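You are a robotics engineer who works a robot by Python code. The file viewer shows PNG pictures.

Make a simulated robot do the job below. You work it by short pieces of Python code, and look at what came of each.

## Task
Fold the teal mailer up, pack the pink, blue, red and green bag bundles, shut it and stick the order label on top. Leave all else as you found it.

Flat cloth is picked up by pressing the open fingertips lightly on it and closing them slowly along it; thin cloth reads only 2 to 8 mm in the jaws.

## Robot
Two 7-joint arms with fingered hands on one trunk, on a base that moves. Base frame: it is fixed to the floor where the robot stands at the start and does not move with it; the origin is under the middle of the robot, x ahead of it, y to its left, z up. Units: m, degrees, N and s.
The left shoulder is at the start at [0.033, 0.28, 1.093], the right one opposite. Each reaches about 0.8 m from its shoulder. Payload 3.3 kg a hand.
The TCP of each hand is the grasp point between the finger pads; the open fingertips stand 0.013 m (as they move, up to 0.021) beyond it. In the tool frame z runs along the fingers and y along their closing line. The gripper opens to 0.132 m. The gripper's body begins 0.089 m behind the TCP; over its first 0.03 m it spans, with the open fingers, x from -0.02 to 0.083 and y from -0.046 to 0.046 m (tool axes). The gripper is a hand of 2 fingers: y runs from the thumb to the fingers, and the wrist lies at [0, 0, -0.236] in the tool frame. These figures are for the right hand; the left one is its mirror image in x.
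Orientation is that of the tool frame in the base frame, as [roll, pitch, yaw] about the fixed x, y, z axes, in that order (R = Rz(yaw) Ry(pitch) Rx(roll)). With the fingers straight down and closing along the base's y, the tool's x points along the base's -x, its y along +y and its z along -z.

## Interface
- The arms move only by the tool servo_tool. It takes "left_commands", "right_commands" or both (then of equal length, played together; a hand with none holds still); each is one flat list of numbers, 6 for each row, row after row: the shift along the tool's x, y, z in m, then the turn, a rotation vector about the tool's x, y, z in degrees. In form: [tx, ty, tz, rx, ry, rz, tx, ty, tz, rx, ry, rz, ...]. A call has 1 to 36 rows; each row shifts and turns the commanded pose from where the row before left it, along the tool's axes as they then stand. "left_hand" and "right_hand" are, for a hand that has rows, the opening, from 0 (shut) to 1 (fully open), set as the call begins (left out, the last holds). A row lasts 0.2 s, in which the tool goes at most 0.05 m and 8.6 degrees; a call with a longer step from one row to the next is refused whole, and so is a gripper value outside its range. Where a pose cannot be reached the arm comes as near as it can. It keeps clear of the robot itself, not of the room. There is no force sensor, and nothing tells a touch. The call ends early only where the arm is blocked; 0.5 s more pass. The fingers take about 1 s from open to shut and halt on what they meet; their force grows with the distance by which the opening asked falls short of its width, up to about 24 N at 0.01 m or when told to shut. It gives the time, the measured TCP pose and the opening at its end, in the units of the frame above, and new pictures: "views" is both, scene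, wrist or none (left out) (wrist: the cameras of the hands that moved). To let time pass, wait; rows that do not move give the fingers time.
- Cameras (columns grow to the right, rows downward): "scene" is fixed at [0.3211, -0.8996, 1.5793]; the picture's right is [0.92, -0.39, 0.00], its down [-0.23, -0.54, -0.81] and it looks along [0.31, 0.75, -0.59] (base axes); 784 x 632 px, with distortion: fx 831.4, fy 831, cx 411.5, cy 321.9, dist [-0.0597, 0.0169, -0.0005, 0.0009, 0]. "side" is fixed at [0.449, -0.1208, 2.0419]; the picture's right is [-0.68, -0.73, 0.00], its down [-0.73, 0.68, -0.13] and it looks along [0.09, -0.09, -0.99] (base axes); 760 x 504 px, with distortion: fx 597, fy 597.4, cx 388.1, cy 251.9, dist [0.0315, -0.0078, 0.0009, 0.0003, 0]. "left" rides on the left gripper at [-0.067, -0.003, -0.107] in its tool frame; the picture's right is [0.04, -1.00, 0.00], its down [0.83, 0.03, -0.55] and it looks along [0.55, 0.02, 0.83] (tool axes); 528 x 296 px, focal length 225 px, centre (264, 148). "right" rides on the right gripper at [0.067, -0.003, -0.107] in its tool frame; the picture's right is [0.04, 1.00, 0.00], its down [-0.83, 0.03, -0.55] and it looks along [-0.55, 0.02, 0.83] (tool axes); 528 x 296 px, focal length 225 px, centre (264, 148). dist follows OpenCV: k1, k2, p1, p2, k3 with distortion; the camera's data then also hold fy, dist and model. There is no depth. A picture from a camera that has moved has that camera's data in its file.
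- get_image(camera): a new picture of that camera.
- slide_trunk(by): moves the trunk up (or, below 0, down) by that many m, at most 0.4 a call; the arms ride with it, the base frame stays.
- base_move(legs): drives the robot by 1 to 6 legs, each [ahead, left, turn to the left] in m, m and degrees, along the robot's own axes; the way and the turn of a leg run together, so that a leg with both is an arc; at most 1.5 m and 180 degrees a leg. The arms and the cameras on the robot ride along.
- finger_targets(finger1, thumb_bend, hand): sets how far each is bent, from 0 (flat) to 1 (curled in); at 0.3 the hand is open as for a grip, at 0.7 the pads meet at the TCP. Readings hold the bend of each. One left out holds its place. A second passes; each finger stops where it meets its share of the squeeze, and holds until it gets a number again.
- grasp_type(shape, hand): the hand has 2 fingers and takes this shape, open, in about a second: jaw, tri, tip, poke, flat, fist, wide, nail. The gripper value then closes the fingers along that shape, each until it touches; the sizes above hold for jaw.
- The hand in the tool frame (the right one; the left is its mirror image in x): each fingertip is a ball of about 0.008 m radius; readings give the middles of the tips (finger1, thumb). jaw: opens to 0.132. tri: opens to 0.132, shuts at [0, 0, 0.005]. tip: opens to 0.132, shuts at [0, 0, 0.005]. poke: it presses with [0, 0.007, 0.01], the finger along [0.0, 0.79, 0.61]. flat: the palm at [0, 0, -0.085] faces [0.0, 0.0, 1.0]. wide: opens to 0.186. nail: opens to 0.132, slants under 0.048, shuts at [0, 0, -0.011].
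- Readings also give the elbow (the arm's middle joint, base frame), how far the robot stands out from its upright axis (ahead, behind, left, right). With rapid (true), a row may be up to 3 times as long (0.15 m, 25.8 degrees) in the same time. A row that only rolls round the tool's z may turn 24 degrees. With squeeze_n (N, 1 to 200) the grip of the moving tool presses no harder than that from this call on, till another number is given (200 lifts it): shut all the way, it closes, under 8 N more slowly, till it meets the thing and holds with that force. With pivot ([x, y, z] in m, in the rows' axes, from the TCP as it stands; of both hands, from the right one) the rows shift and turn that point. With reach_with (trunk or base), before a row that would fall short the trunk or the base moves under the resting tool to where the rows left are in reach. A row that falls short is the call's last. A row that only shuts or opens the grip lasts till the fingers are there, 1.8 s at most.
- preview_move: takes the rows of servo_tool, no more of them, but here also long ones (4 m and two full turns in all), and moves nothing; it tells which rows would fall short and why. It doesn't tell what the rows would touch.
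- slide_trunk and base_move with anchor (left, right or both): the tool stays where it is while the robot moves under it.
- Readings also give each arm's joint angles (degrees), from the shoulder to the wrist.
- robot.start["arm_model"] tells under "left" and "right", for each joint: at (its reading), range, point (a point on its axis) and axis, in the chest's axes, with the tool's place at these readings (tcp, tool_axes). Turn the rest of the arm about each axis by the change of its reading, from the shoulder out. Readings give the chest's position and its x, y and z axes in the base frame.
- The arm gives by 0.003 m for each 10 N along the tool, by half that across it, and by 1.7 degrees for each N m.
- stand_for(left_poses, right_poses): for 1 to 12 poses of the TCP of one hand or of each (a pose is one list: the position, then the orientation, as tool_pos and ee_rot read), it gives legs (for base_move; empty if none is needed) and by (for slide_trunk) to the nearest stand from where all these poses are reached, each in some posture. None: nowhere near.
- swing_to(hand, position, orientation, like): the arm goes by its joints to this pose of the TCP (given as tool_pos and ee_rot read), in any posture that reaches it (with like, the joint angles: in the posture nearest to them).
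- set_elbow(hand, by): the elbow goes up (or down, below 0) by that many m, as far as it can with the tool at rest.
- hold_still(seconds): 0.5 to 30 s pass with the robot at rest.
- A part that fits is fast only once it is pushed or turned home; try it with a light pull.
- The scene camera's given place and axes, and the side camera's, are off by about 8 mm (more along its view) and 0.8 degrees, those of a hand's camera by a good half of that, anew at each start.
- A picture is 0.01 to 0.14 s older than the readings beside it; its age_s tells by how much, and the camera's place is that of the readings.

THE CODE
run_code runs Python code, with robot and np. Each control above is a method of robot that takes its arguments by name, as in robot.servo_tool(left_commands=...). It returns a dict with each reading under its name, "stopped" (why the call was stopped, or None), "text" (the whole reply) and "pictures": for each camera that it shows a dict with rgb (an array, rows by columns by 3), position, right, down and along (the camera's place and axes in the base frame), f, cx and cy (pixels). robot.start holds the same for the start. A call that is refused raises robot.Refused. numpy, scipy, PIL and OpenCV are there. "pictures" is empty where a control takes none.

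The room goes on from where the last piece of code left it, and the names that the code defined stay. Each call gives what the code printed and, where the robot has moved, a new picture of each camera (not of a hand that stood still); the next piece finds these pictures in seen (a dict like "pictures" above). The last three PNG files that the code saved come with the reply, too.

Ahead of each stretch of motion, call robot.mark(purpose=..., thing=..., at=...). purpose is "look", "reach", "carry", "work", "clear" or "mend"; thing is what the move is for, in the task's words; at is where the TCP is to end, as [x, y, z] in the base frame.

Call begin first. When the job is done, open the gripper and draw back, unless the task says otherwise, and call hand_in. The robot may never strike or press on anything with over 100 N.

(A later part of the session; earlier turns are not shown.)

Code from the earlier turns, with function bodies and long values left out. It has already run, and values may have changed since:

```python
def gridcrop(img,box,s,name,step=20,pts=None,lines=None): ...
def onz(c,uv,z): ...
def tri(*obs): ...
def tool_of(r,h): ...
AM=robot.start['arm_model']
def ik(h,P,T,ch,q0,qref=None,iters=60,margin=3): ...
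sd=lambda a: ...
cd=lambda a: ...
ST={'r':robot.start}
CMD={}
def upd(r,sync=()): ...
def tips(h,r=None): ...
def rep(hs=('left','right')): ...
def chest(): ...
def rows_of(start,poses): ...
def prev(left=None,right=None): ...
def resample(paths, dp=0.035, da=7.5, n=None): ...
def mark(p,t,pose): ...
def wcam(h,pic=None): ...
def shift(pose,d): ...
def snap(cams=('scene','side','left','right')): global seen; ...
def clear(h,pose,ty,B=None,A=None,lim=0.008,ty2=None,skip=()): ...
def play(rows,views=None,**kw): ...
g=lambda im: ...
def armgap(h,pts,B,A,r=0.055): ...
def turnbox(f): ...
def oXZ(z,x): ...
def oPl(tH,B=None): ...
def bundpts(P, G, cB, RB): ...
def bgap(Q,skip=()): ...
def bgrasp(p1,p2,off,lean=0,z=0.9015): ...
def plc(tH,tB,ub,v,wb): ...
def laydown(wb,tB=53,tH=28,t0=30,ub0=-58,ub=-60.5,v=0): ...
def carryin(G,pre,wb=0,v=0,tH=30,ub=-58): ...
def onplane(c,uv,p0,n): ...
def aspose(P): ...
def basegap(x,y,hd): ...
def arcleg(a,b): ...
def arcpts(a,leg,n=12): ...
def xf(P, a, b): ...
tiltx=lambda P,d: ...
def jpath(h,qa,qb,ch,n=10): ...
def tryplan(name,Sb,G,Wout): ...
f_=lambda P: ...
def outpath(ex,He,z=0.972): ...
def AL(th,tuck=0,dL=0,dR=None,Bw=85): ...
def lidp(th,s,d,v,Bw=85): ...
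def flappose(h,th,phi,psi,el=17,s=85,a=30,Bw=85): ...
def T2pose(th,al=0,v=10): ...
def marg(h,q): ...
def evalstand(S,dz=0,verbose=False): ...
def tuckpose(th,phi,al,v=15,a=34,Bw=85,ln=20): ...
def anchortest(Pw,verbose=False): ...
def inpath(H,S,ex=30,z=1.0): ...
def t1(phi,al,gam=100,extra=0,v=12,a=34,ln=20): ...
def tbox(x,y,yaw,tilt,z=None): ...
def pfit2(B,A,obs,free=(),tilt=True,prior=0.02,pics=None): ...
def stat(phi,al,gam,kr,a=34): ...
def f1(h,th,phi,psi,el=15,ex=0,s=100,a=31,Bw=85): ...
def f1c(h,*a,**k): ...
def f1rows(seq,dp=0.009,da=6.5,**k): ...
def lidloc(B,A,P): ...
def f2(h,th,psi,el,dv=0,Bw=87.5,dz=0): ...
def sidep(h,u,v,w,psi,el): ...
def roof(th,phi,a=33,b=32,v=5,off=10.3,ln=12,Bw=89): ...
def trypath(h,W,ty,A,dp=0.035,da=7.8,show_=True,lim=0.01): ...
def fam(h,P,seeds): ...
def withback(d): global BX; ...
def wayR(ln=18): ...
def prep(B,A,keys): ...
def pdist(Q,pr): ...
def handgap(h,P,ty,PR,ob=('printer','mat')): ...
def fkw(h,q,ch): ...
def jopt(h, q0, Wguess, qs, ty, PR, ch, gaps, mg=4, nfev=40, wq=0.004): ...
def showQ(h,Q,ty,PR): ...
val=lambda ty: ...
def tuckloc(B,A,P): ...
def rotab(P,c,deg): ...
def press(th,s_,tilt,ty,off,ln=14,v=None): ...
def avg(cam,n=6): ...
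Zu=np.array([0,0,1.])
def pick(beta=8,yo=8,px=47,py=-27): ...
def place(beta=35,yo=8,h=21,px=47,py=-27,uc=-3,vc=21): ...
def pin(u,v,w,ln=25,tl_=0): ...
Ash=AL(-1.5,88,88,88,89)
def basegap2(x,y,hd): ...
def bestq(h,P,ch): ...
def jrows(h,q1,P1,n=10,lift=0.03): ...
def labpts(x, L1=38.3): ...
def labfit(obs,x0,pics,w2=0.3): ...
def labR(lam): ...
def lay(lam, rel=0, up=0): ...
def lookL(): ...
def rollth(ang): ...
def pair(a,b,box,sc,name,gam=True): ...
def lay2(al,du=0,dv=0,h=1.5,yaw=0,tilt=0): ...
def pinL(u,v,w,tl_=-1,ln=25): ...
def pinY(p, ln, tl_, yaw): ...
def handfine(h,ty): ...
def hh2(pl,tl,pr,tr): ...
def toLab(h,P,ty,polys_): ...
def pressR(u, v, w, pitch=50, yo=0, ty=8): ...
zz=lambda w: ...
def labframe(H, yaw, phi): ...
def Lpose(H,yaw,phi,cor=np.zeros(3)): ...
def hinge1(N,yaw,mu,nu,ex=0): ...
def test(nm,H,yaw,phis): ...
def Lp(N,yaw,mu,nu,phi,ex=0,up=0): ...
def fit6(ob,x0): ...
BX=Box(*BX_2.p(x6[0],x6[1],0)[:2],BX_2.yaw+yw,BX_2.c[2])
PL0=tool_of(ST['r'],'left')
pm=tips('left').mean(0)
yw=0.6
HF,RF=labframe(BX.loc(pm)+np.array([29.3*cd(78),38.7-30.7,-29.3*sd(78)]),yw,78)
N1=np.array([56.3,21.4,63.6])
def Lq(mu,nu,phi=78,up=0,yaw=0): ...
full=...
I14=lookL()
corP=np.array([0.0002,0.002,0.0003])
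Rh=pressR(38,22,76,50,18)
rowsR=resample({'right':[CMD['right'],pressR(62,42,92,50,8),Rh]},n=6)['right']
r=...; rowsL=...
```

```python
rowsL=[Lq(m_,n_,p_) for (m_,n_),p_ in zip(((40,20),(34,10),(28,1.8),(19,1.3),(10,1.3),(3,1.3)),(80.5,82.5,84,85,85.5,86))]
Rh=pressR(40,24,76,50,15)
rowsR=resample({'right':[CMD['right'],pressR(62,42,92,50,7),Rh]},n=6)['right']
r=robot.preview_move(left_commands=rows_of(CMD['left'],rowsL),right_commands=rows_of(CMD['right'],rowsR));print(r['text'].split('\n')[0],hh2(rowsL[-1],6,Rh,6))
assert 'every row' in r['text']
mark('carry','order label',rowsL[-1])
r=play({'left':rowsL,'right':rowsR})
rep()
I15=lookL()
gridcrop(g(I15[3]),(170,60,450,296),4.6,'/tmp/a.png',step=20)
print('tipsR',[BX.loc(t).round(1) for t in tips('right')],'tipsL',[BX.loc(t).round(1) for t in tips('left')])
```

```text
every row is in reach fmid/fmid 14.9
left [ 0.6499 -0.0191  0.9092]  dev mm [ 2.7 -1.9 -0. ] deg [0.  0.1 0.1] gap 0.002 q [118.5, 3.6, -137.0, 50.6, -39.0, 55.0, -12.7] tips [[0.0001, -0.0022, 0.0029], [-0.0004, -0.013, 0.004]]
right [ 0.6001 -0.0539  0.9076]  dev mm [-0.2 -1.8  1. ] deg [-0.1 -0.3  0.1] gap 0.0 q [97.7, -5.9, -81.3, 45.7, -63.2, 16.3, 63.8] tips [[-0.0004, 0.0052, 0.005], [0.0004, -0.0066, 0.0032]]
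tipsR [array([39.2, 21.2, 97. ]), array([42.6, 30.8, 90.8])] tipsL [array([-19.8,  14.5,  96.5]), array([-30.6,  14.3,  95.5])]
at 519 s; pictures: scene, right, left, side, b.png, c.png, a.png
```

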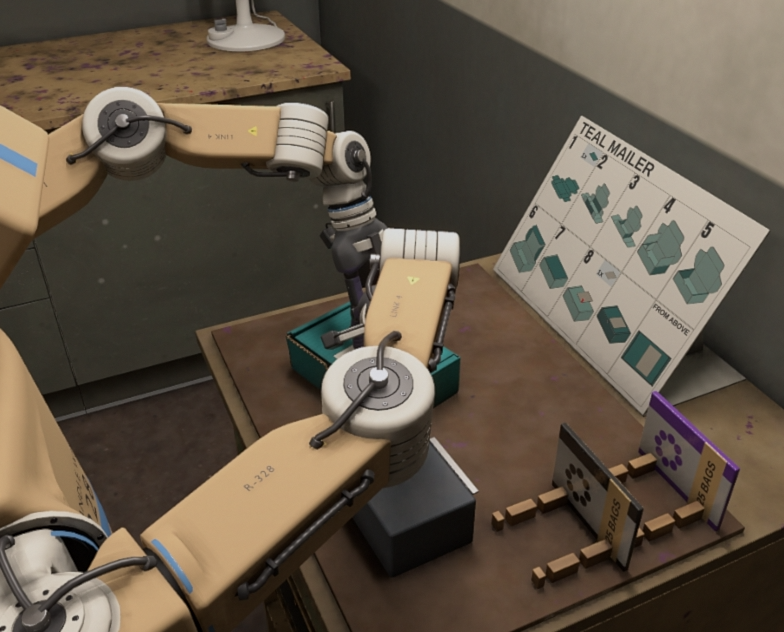

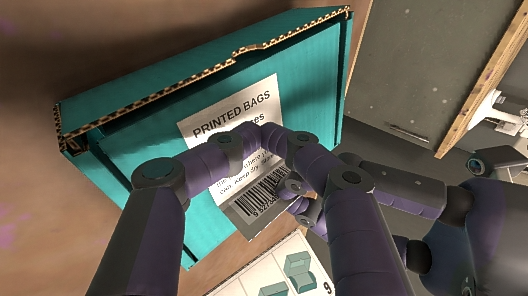

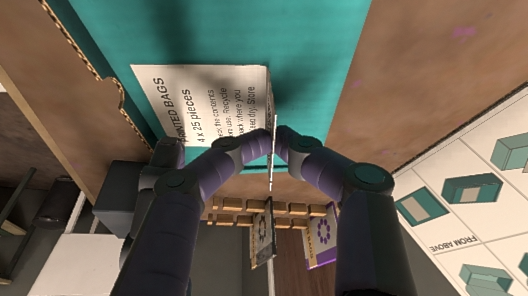

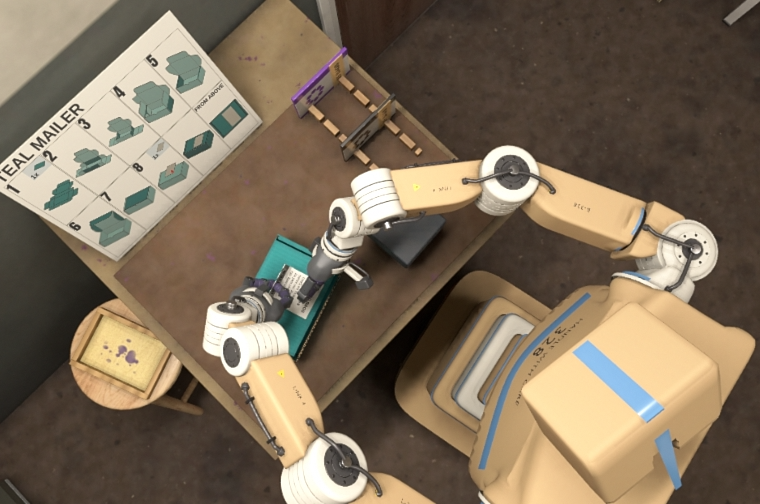

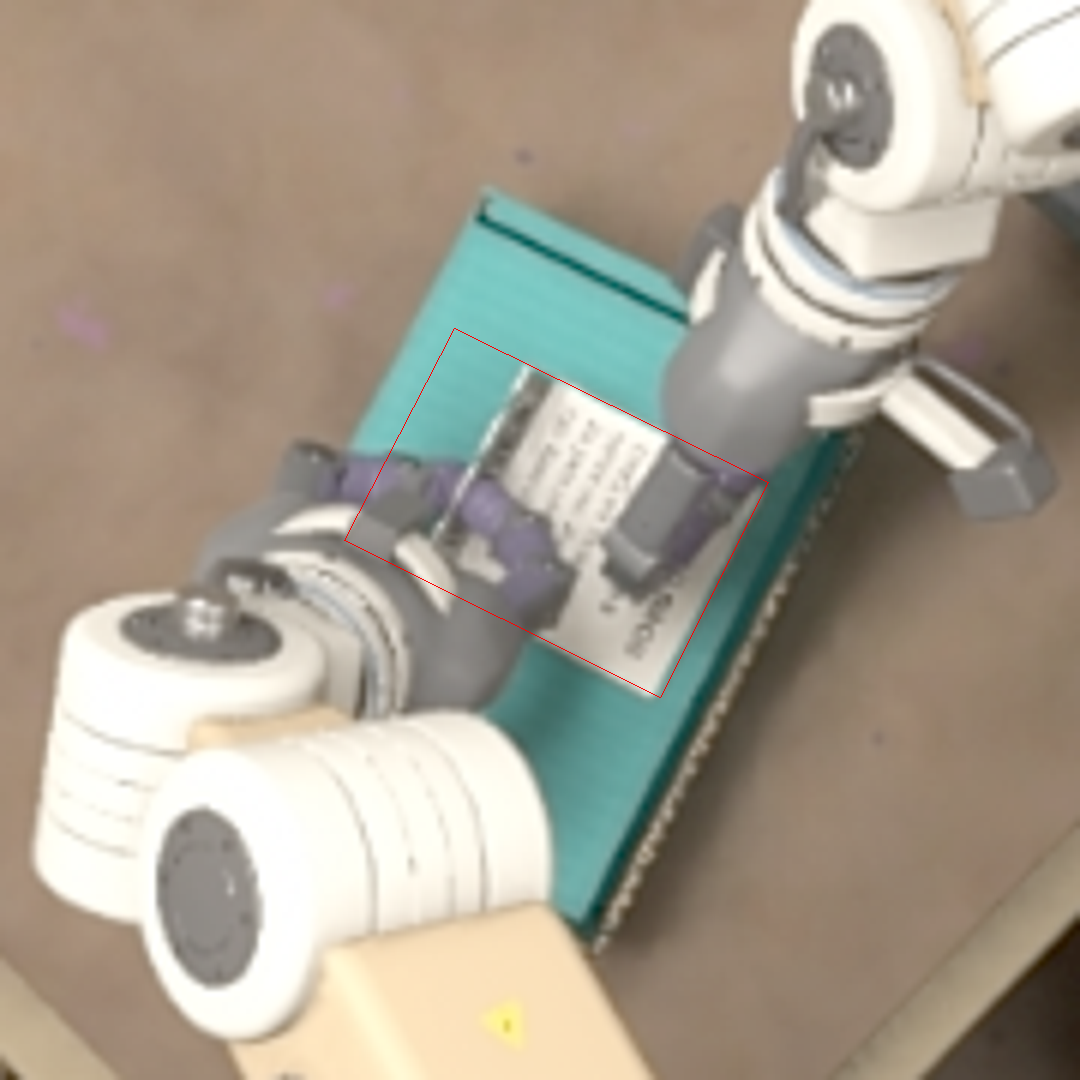

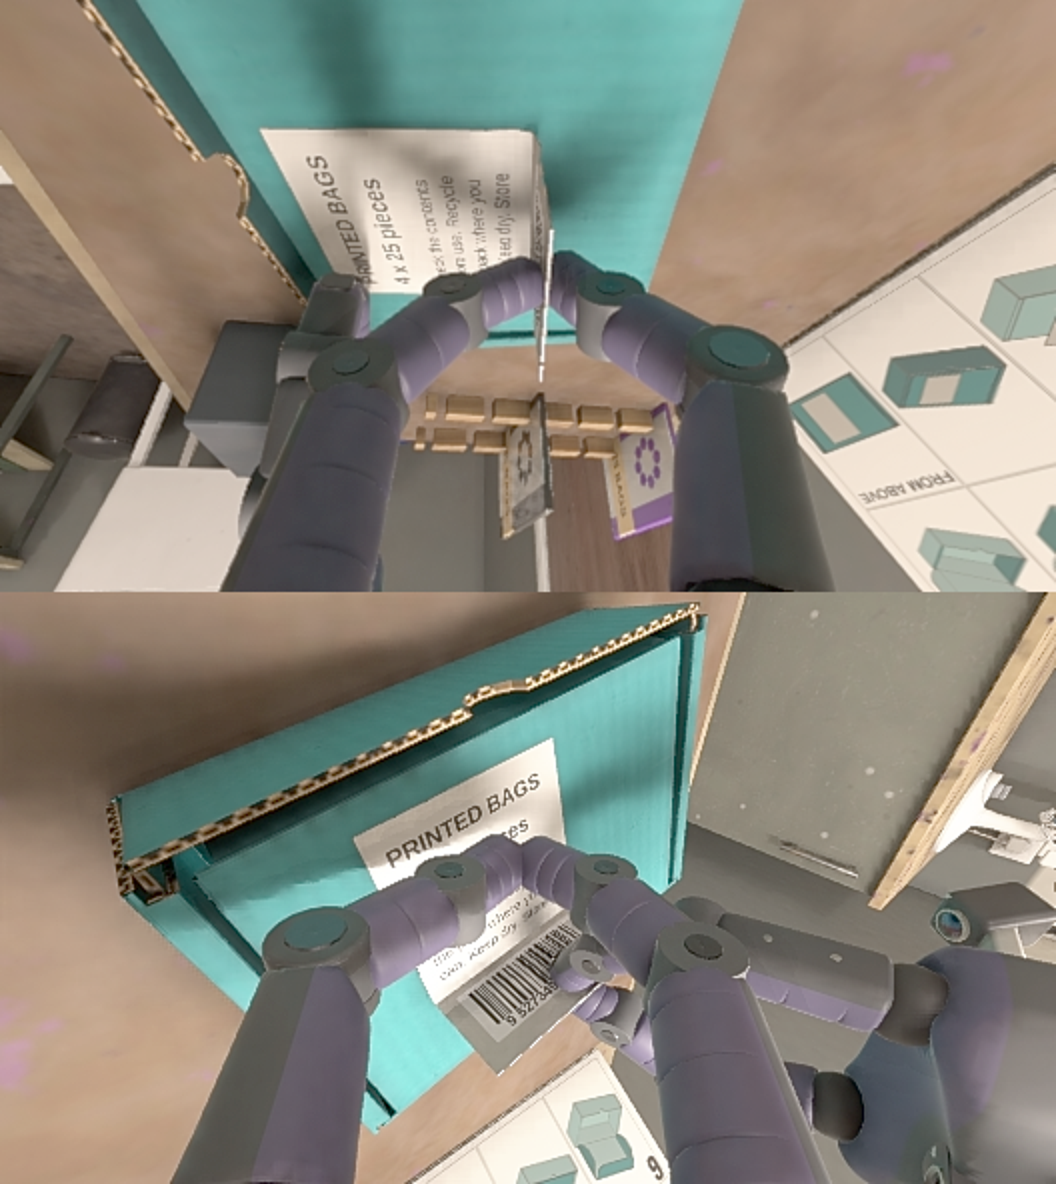

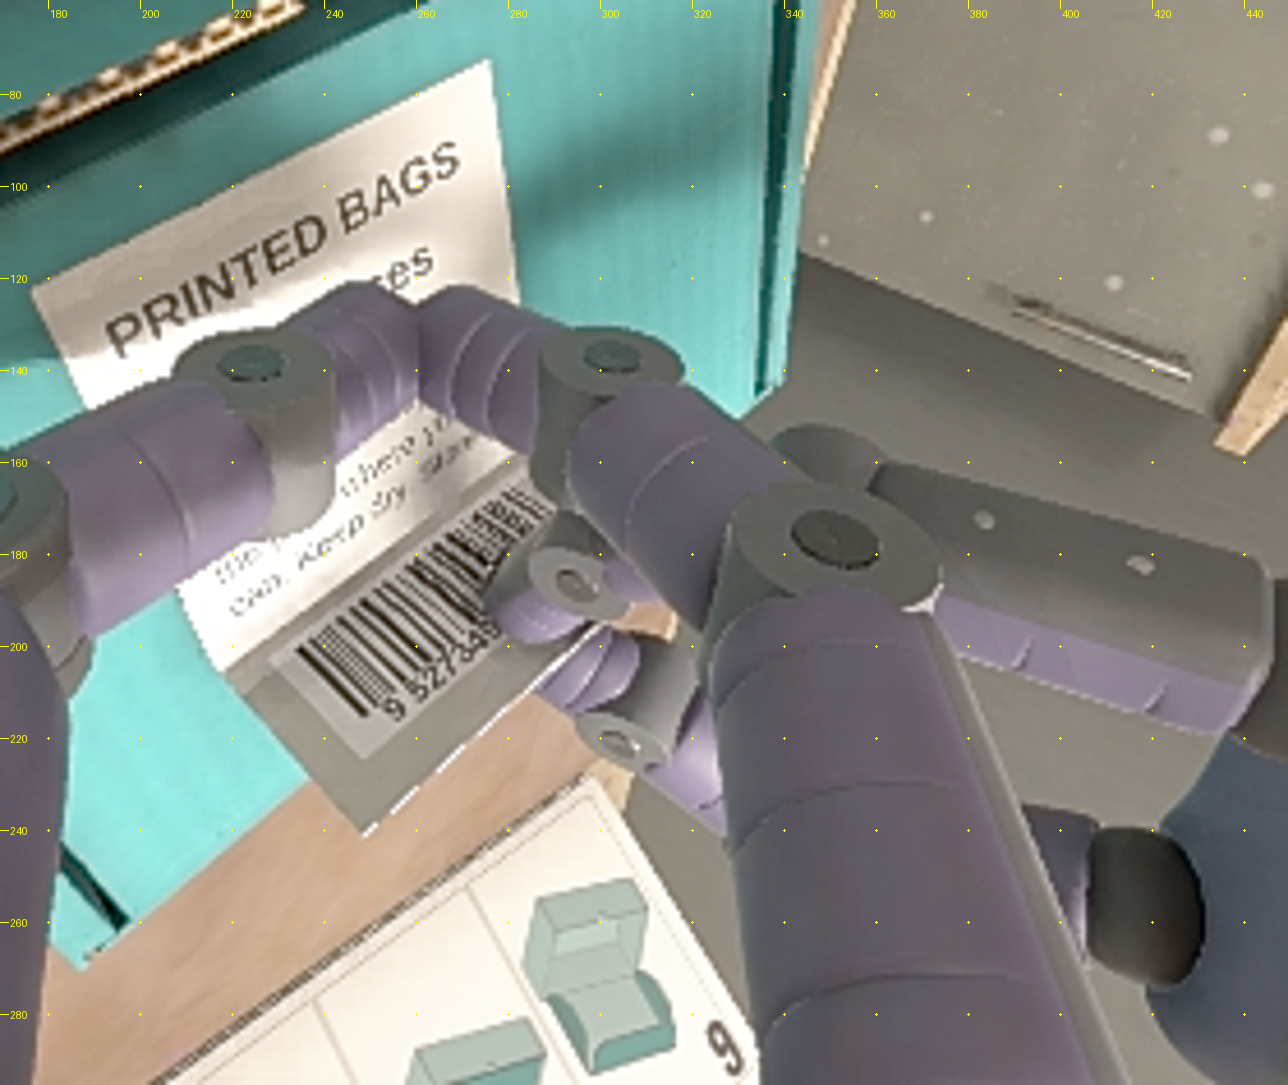

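```python
s=snap();cL=wcam('left');cR=wcam('right')
NL_,e=tri((cR,(275.8,72.3)),(cL,(130,64.2)));print('NL',BX.loc(NL_).round(1),e)
w_=BX.loc(NL_)[2]
for nm,uv in (('NL',(275.8,72.3)),('NR',(176,122)),('lidFL',(339.5,23)),('lidFR',(98,143.5))): print(nm,BX.loc(onz(cR,uv,zz(w_))).round(1))
print('1L',BX.loc(tri((cL,(266,65.3)),(cR,(283,157.5)))[0]).round(1),'1R',BX.loc(onz(cR,(216.5,206),zz(66))).round(1),'lidBR',BX.loc(onz(cR,(197.3,260.5),zz(66))).round(1),'lidBL',BX.loc(onz(cR,(333.5,145.5),zz(66))).round(1))
gridcrop(g(I15[3]),(40,0,370,200),4,'/tmp/a.png',step=20)
```

```text
NL [ 52.7 -18.9  63.7] 0.00043044966588013127
NL [ 53.  -19.2  63.7]
NR [55.5 57.5 63.7]
lidFL [ 64.6 -91.3  63.7]
lidFR [64.8 93.6 63.7]
1L [-23.6 -13.8  66.9] 1R [-25.1  59.7  66. ] lidBR [-69.8  95.1  66. ] lidBL [-70.5 -94.3  66. ]
at 519 s; pictures: a.png
```

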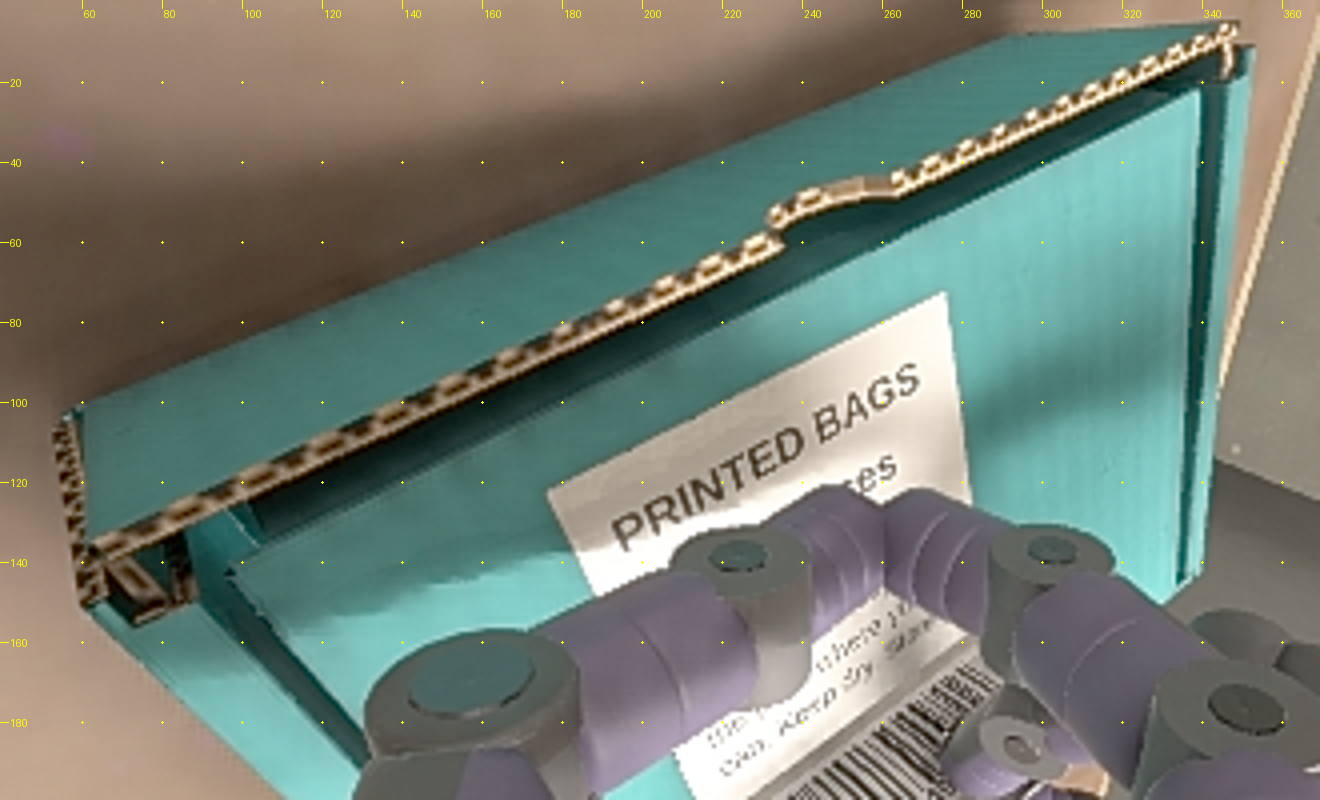

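```python
CL=shift(CMD['left'],-Zu*0.001)
PLe=tool_of(ST['r'],'left');PLe=shift(PLe,-0.0076*PLe[1][:,1])
rowsR=[pressR(38,21,66,50,15),pressR(37,20,59.5,50,15),pressR(37,20,55.5,50,15),pressR(37,20,55.5,50,15),pressR(36,21,66,50,16),pressR(23,24,71,50,18),pressR(10,27,67,50,20),pressR(9,27,60,50,20),pressR(9,27,56,50,20),pressR(9,27,56,50,20)]
print(hh2(PLe,5.4,rowsR[-3],5.6),hh2(PLe,5.4,rowsR[-4],5.6),clear('right',rowsR[-1],5.6,BX,Ash,0.004))
r=robot.preview_move(left_commands=rows_of(CMD['left'],[CL]*len(rowsR)),right_commands=rows_of(CMD['right'],rowsR));print(r['text'].split('\n')[0])
assert 'every row' in r['text']
mark('work','order label',rowsR[-1])
r=play({'left':[CL]*len(rowsR),'right':rowsR})
rep()
I16=lookL()
gridcrop(g(I16[3]),(140,20,420,270),4.5,'/tmp/a.png',step=20)
print('tipsR',[BX.loc(t).round(1) for t in tips('right')],'tipsL',[BX.loc(t).round(1) for t in tips('left')])
```

```text
fmid/fmid 7.4 fmid/fmid 7.7 ['lid/ttip 0']
every row is in reach
left [ 0.6491 -0.0163  0.9085]  dev mm [1.9 0.9 0.3] deg [ 0.1 -0.   0. ] gap 0.0007 q [118.4, 3.8, -137.2, 50.4, -38.9, 55.0, -13.0] tips [[-0.0001, -0.0042, 0.0019], [0.0007, -0.014, 0.0054]]
right [ 0.6319 -0.0447  0.8907]  dev mm [ 1.8 -0.9  4.1] deg [ 0.4 -0.3  0.3] gap 0.0 q [97.6, -12.7, -87.5, 29.5, -59.1, 22.2, 61.6] tips [[0.0001, 0.0044, 0.0055], [0.0004, -0.0066, 0.0032]]
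tipsR [array([ 6.2, 24.3, 79.3]), array([ 9.8, 33.5, 73.9])] tipsL [array([-22. ,  11. ,  96.7]), array([-31.9,  12.9,  93.9])]
at 521 s; pictures: scene, right, left, side, b.png, c.png, a.png
```

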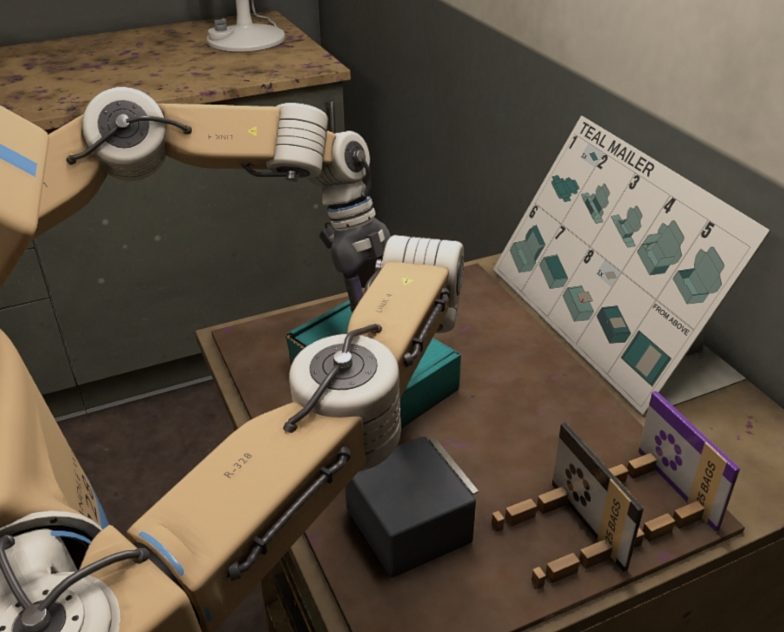

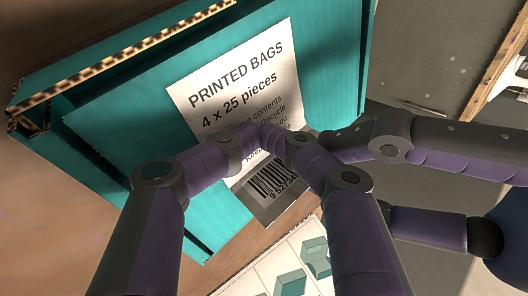

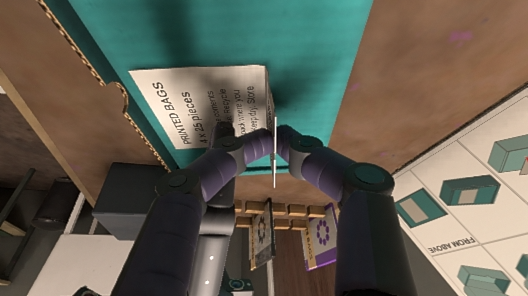

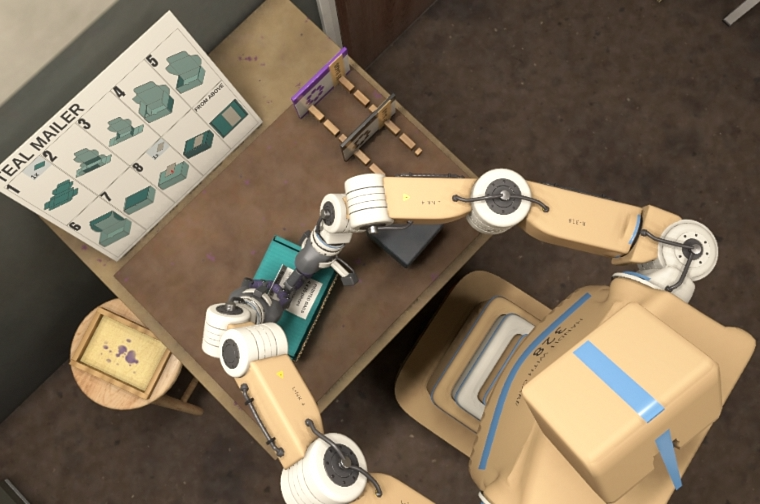

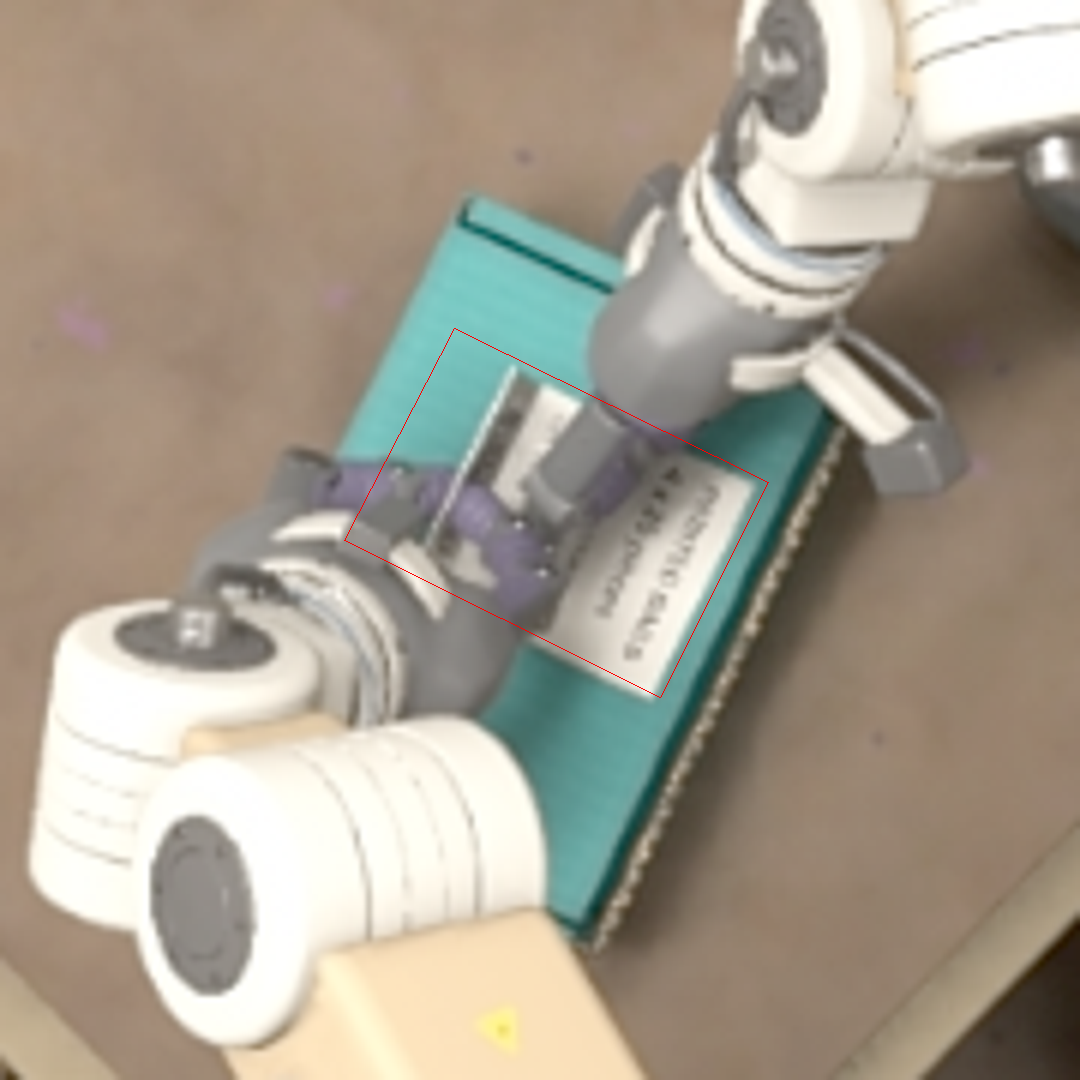

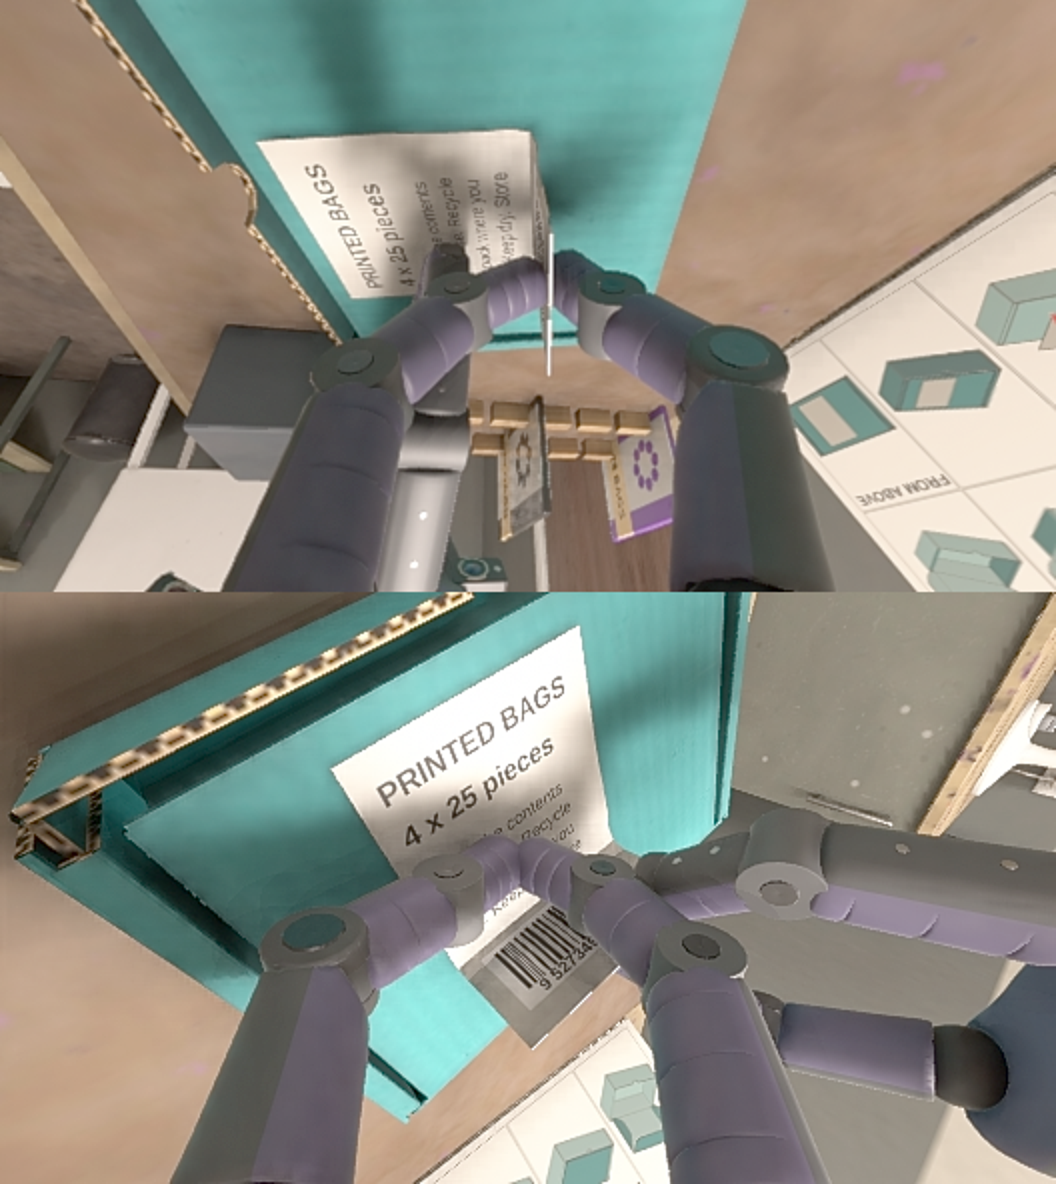

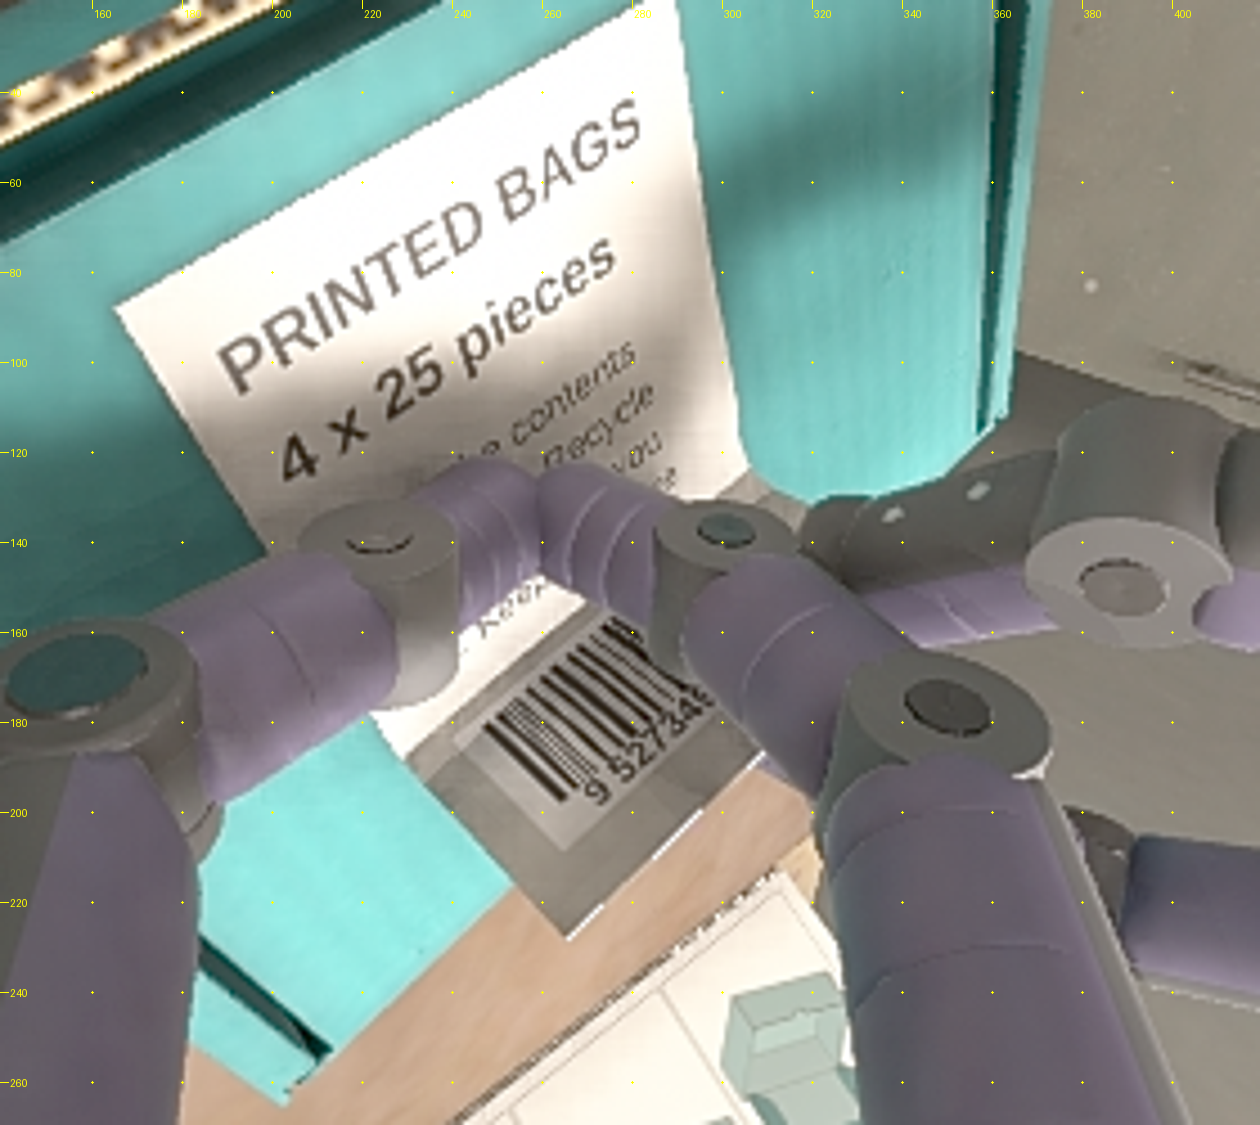

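```python
print(ST['r']['left_bend'])
mark('clear','order label',CMD['left'])
r=upd(robot.finger_targets(hand='left',finger1=0.73,thumb_bend=0.59))
print(r.get('stopped'),r['left_bend'])
rep()
I17=lookL()
gridcrop(g(I17[2]),(110,40,400,230),4.5,'/tmp/a.png',step=20)
print('tipsR',[BX.loc(t).round(1) for t in tips('right')],'tipsL',[BX.loc(t).round(1) for t in tips('left')])
```

```text
[0.75, 0.66]
None [0.75, 0.57]
left [ 0.6481 -0.0162  0.9073]  dev mm [ 0.9  1.  -0.9] deg [-0.1  0.3  0.3] gap 0.0091 q [118.2, 3.7, -137.4, 50.2, -38.9, 55.4, -12.9] tips [[0.0003, -0.005, 0.0024], [-0.0007, -0.0291, 0.0042]]
right [ 0.6323 -0.0446  0.889 ]  dev mm [ 2.2 -0.8  2.4] deg [ 0.4 -0.4  0.2] gap 0.0 q [97.7, -13.3, -88.3, 28.4, -58.8, 23.1, 61.6] tips [[-0.0007, 0.0052, 0.0047], [0.0004, -0.0066, 0.0032]]
tipsR [array([ 5. , 24.5, 78.7]), array([ 9.4, 33.5, 72.2])] tipsL [array([-21.9,  11.1,  95.1]), array([-46. ,  10.4,  93.5])]
at 523 s; pictures: scene, left, side, b.png, c.png, a.png
```

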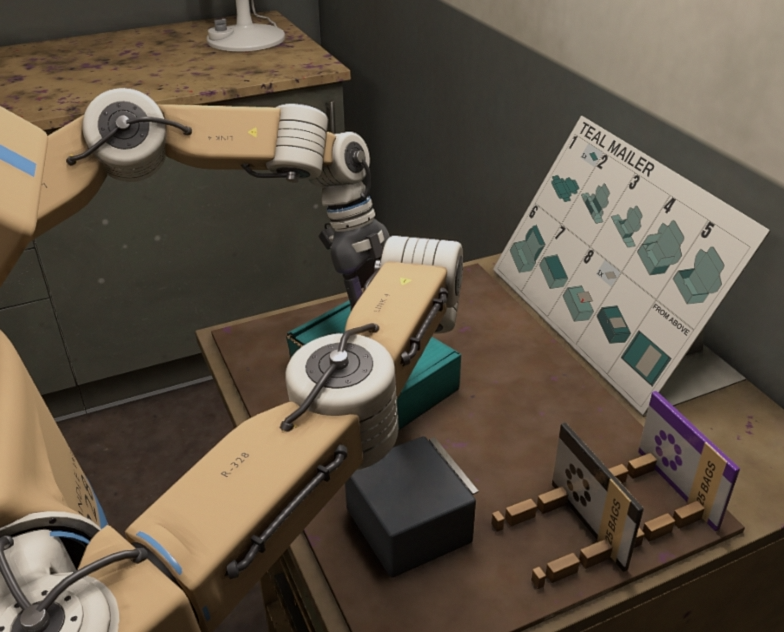

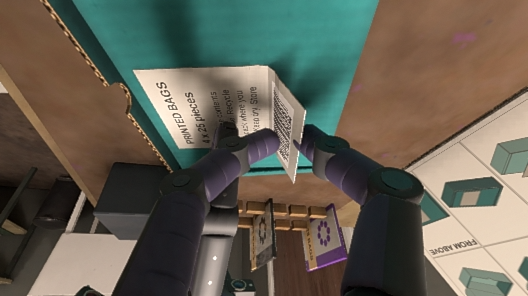

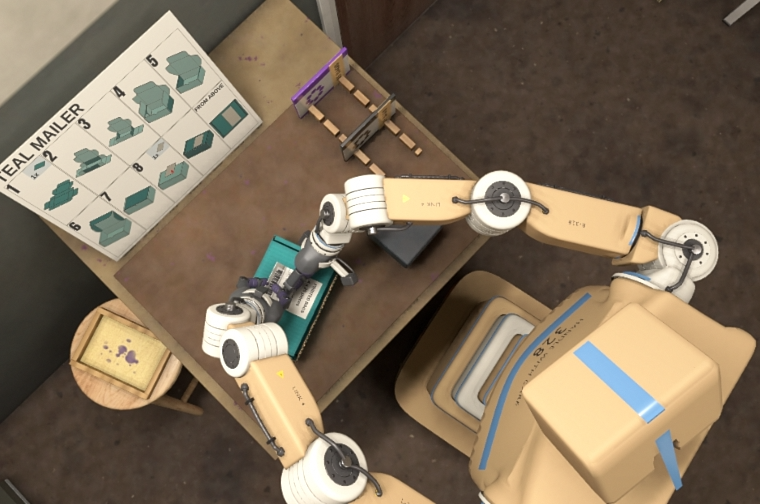

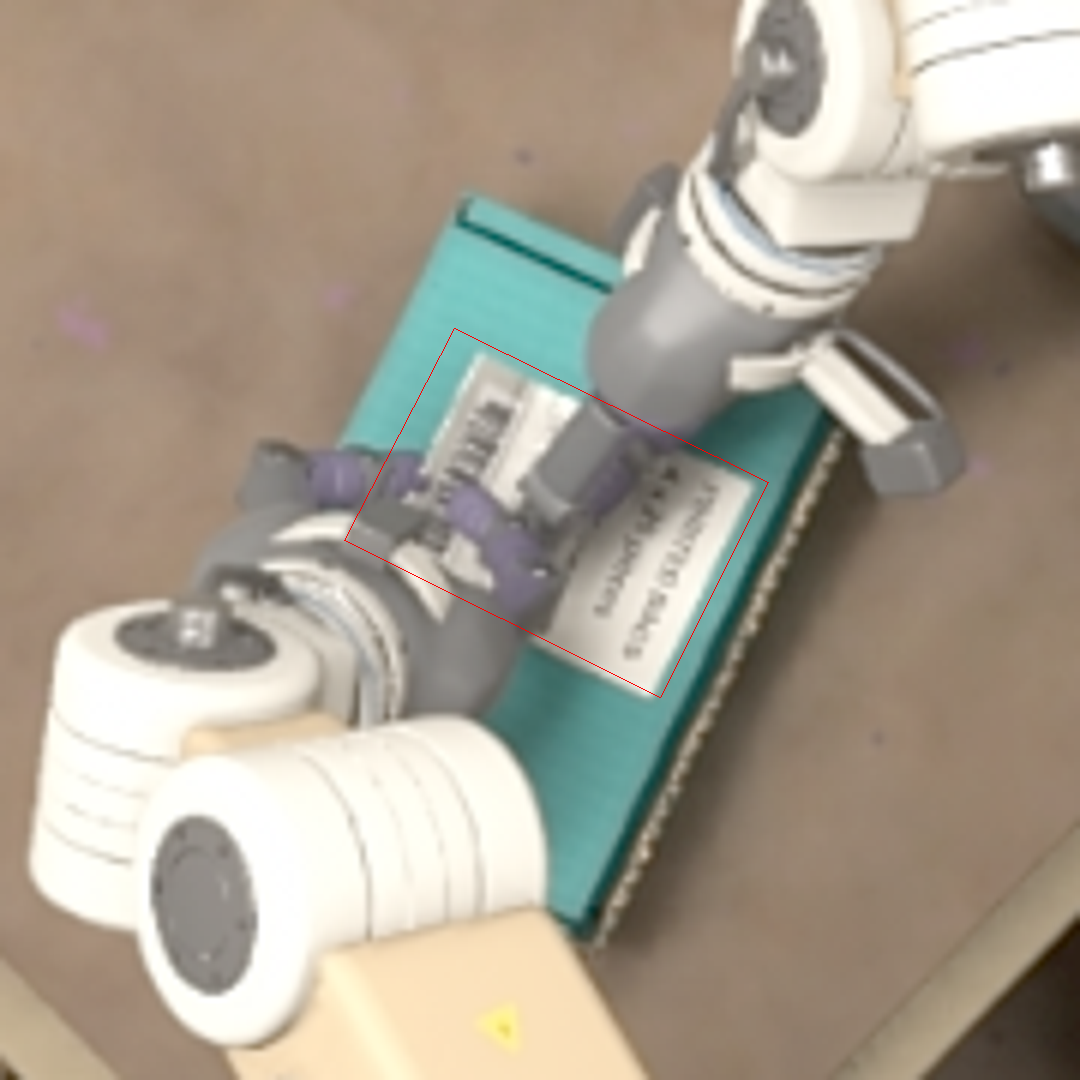

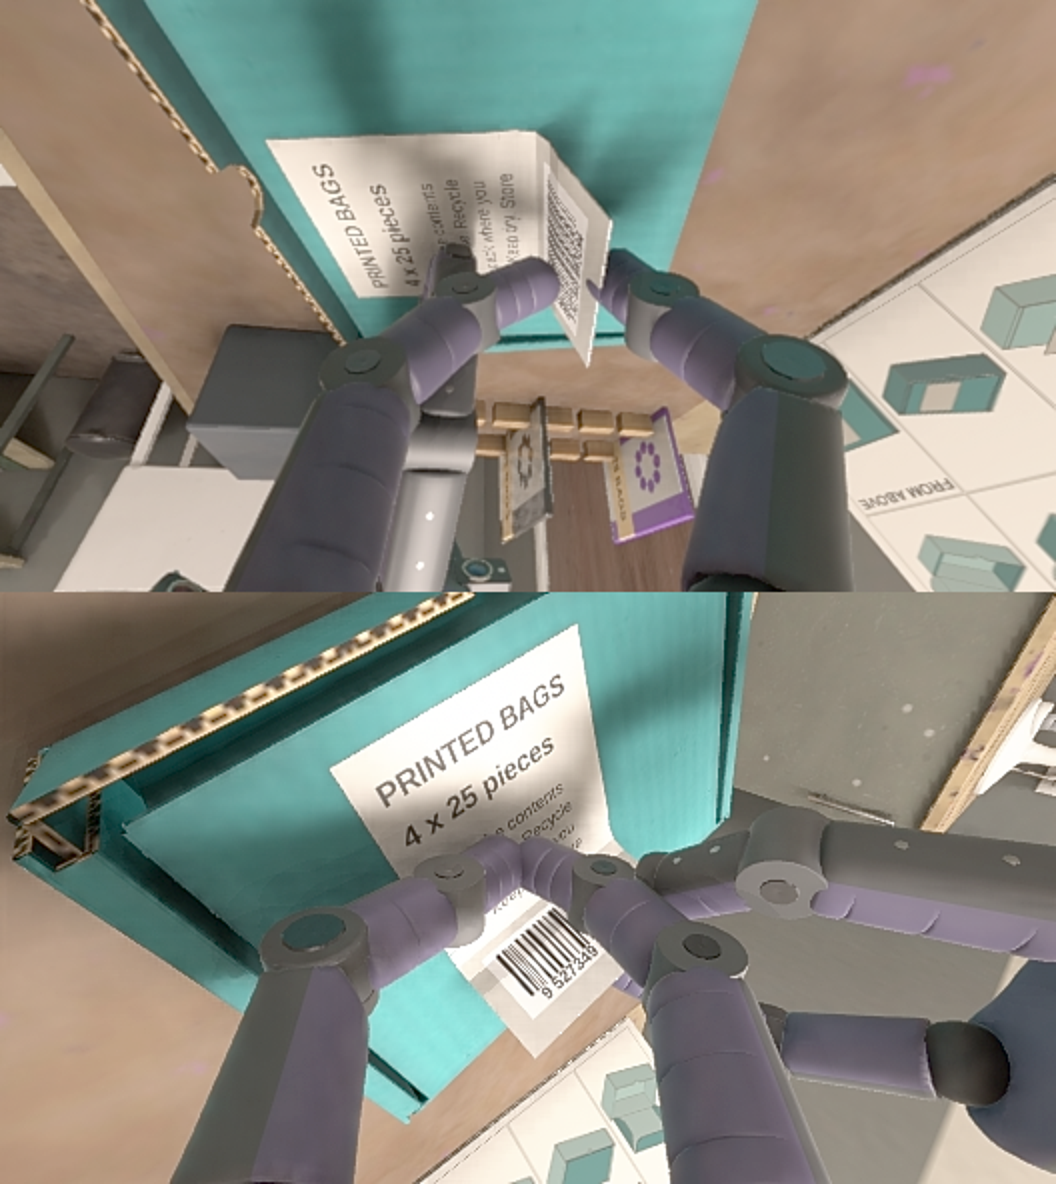

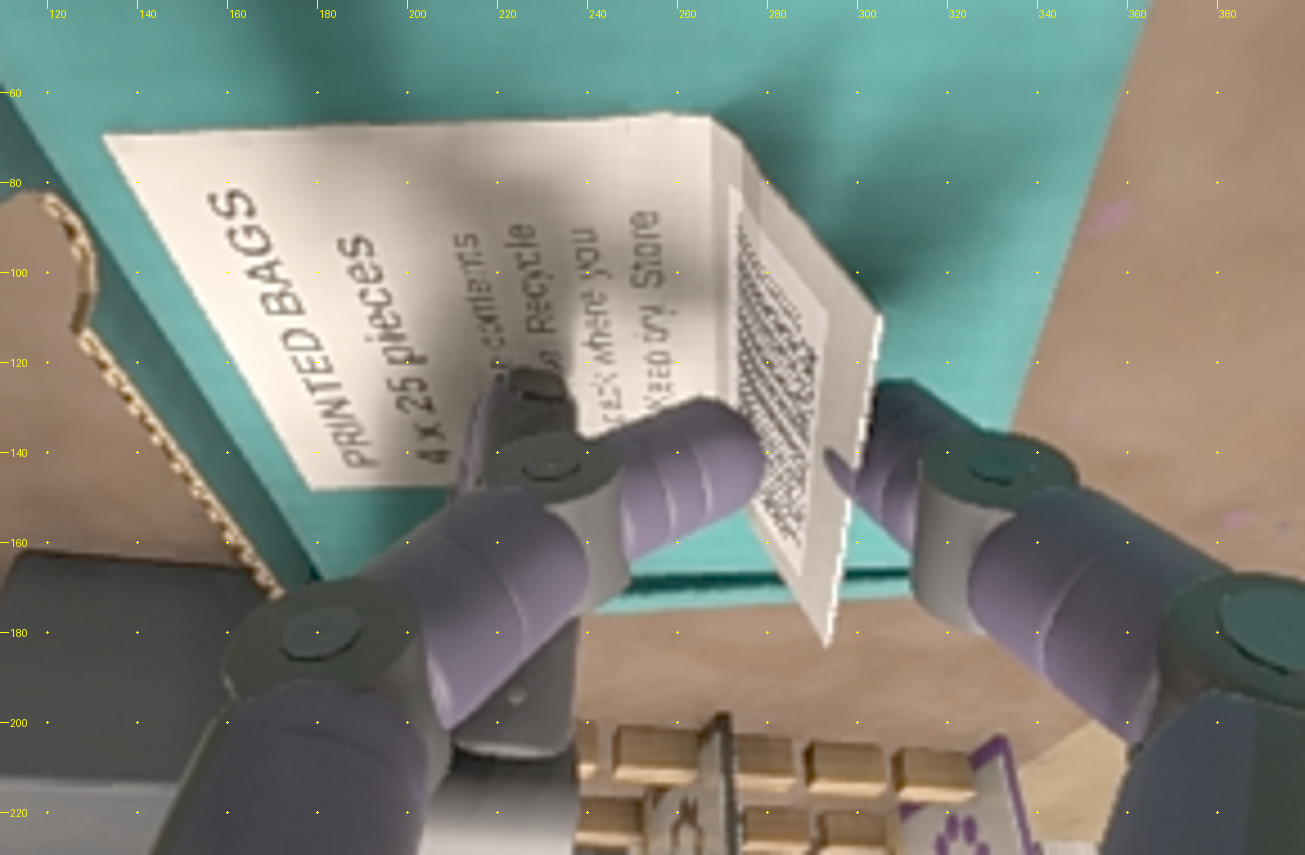

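```python
C0=CMD['left']
rowsL=[shift(C0,BX.d(-1,0,0)*a_/1000+Zu*b_/1000) for a_,b_ in ((0.5,1),(3,5),(6.5,10),(9,16),(9,21))]
Rp=pressR(9,27,54.5,50,20)
r=robot.preview_move(left_commands=rows_of(CMD['left'],rowsL),right_commands=rows_of(CMD['right'],[Rp]*5));print(r['text'].split('\n')[0])
assert 'every row' in r['text']
mark('clear','order label',rowsL[-1])
r=play({'left':rowsL,'right':[Rp]*5})
rep()
I18=lookL()
gridcrop(g(I18[2]),(110,10,400,200),4.5,'/tmp/a.png',step=20)
print('tipsR',[BX.loc(t).round(1) for t in tips('right')],'tipsL',[BX.loc(t).round(1) for t in tips('left')])
```

```text
every row is in reach
left [ 0.6576 -0.0154  0.9288]  dev mm [ 2.  -1.4 -0.4] deg [0.1 0.  0.2] gap 0.0128 q [118.9, 0.7, -140.5, 43.8, -38.1, 61.6, -12.8] tips [[0.0003, -0.0004, 0.0034], [-0.0008, -0.0263, 0.0051]]
right [ 0.6317 -0.0425  0.8879]  dev mm [1.6 1.3 2.8] deg [ 0.3 -0.3  0.3] gap 0.0 q [97.5, -13.5, -88.4, 28.4, -58.6, 22.9, 61.7] tips [[0.0003, 0.0079, 0.0061], [0.0004, -0.0044, 0.0041]]
tipsR [array([ 4.8, 19.2, 78.3]), array([ 8.4, 29.3, 71.8])] tipsL [array([-26.5,  14.2, 115.6]), array([-52.4,  13.4, 114.2])]
at 524 s; pictures: scene, left, side, b.png, c.png, a.png
```

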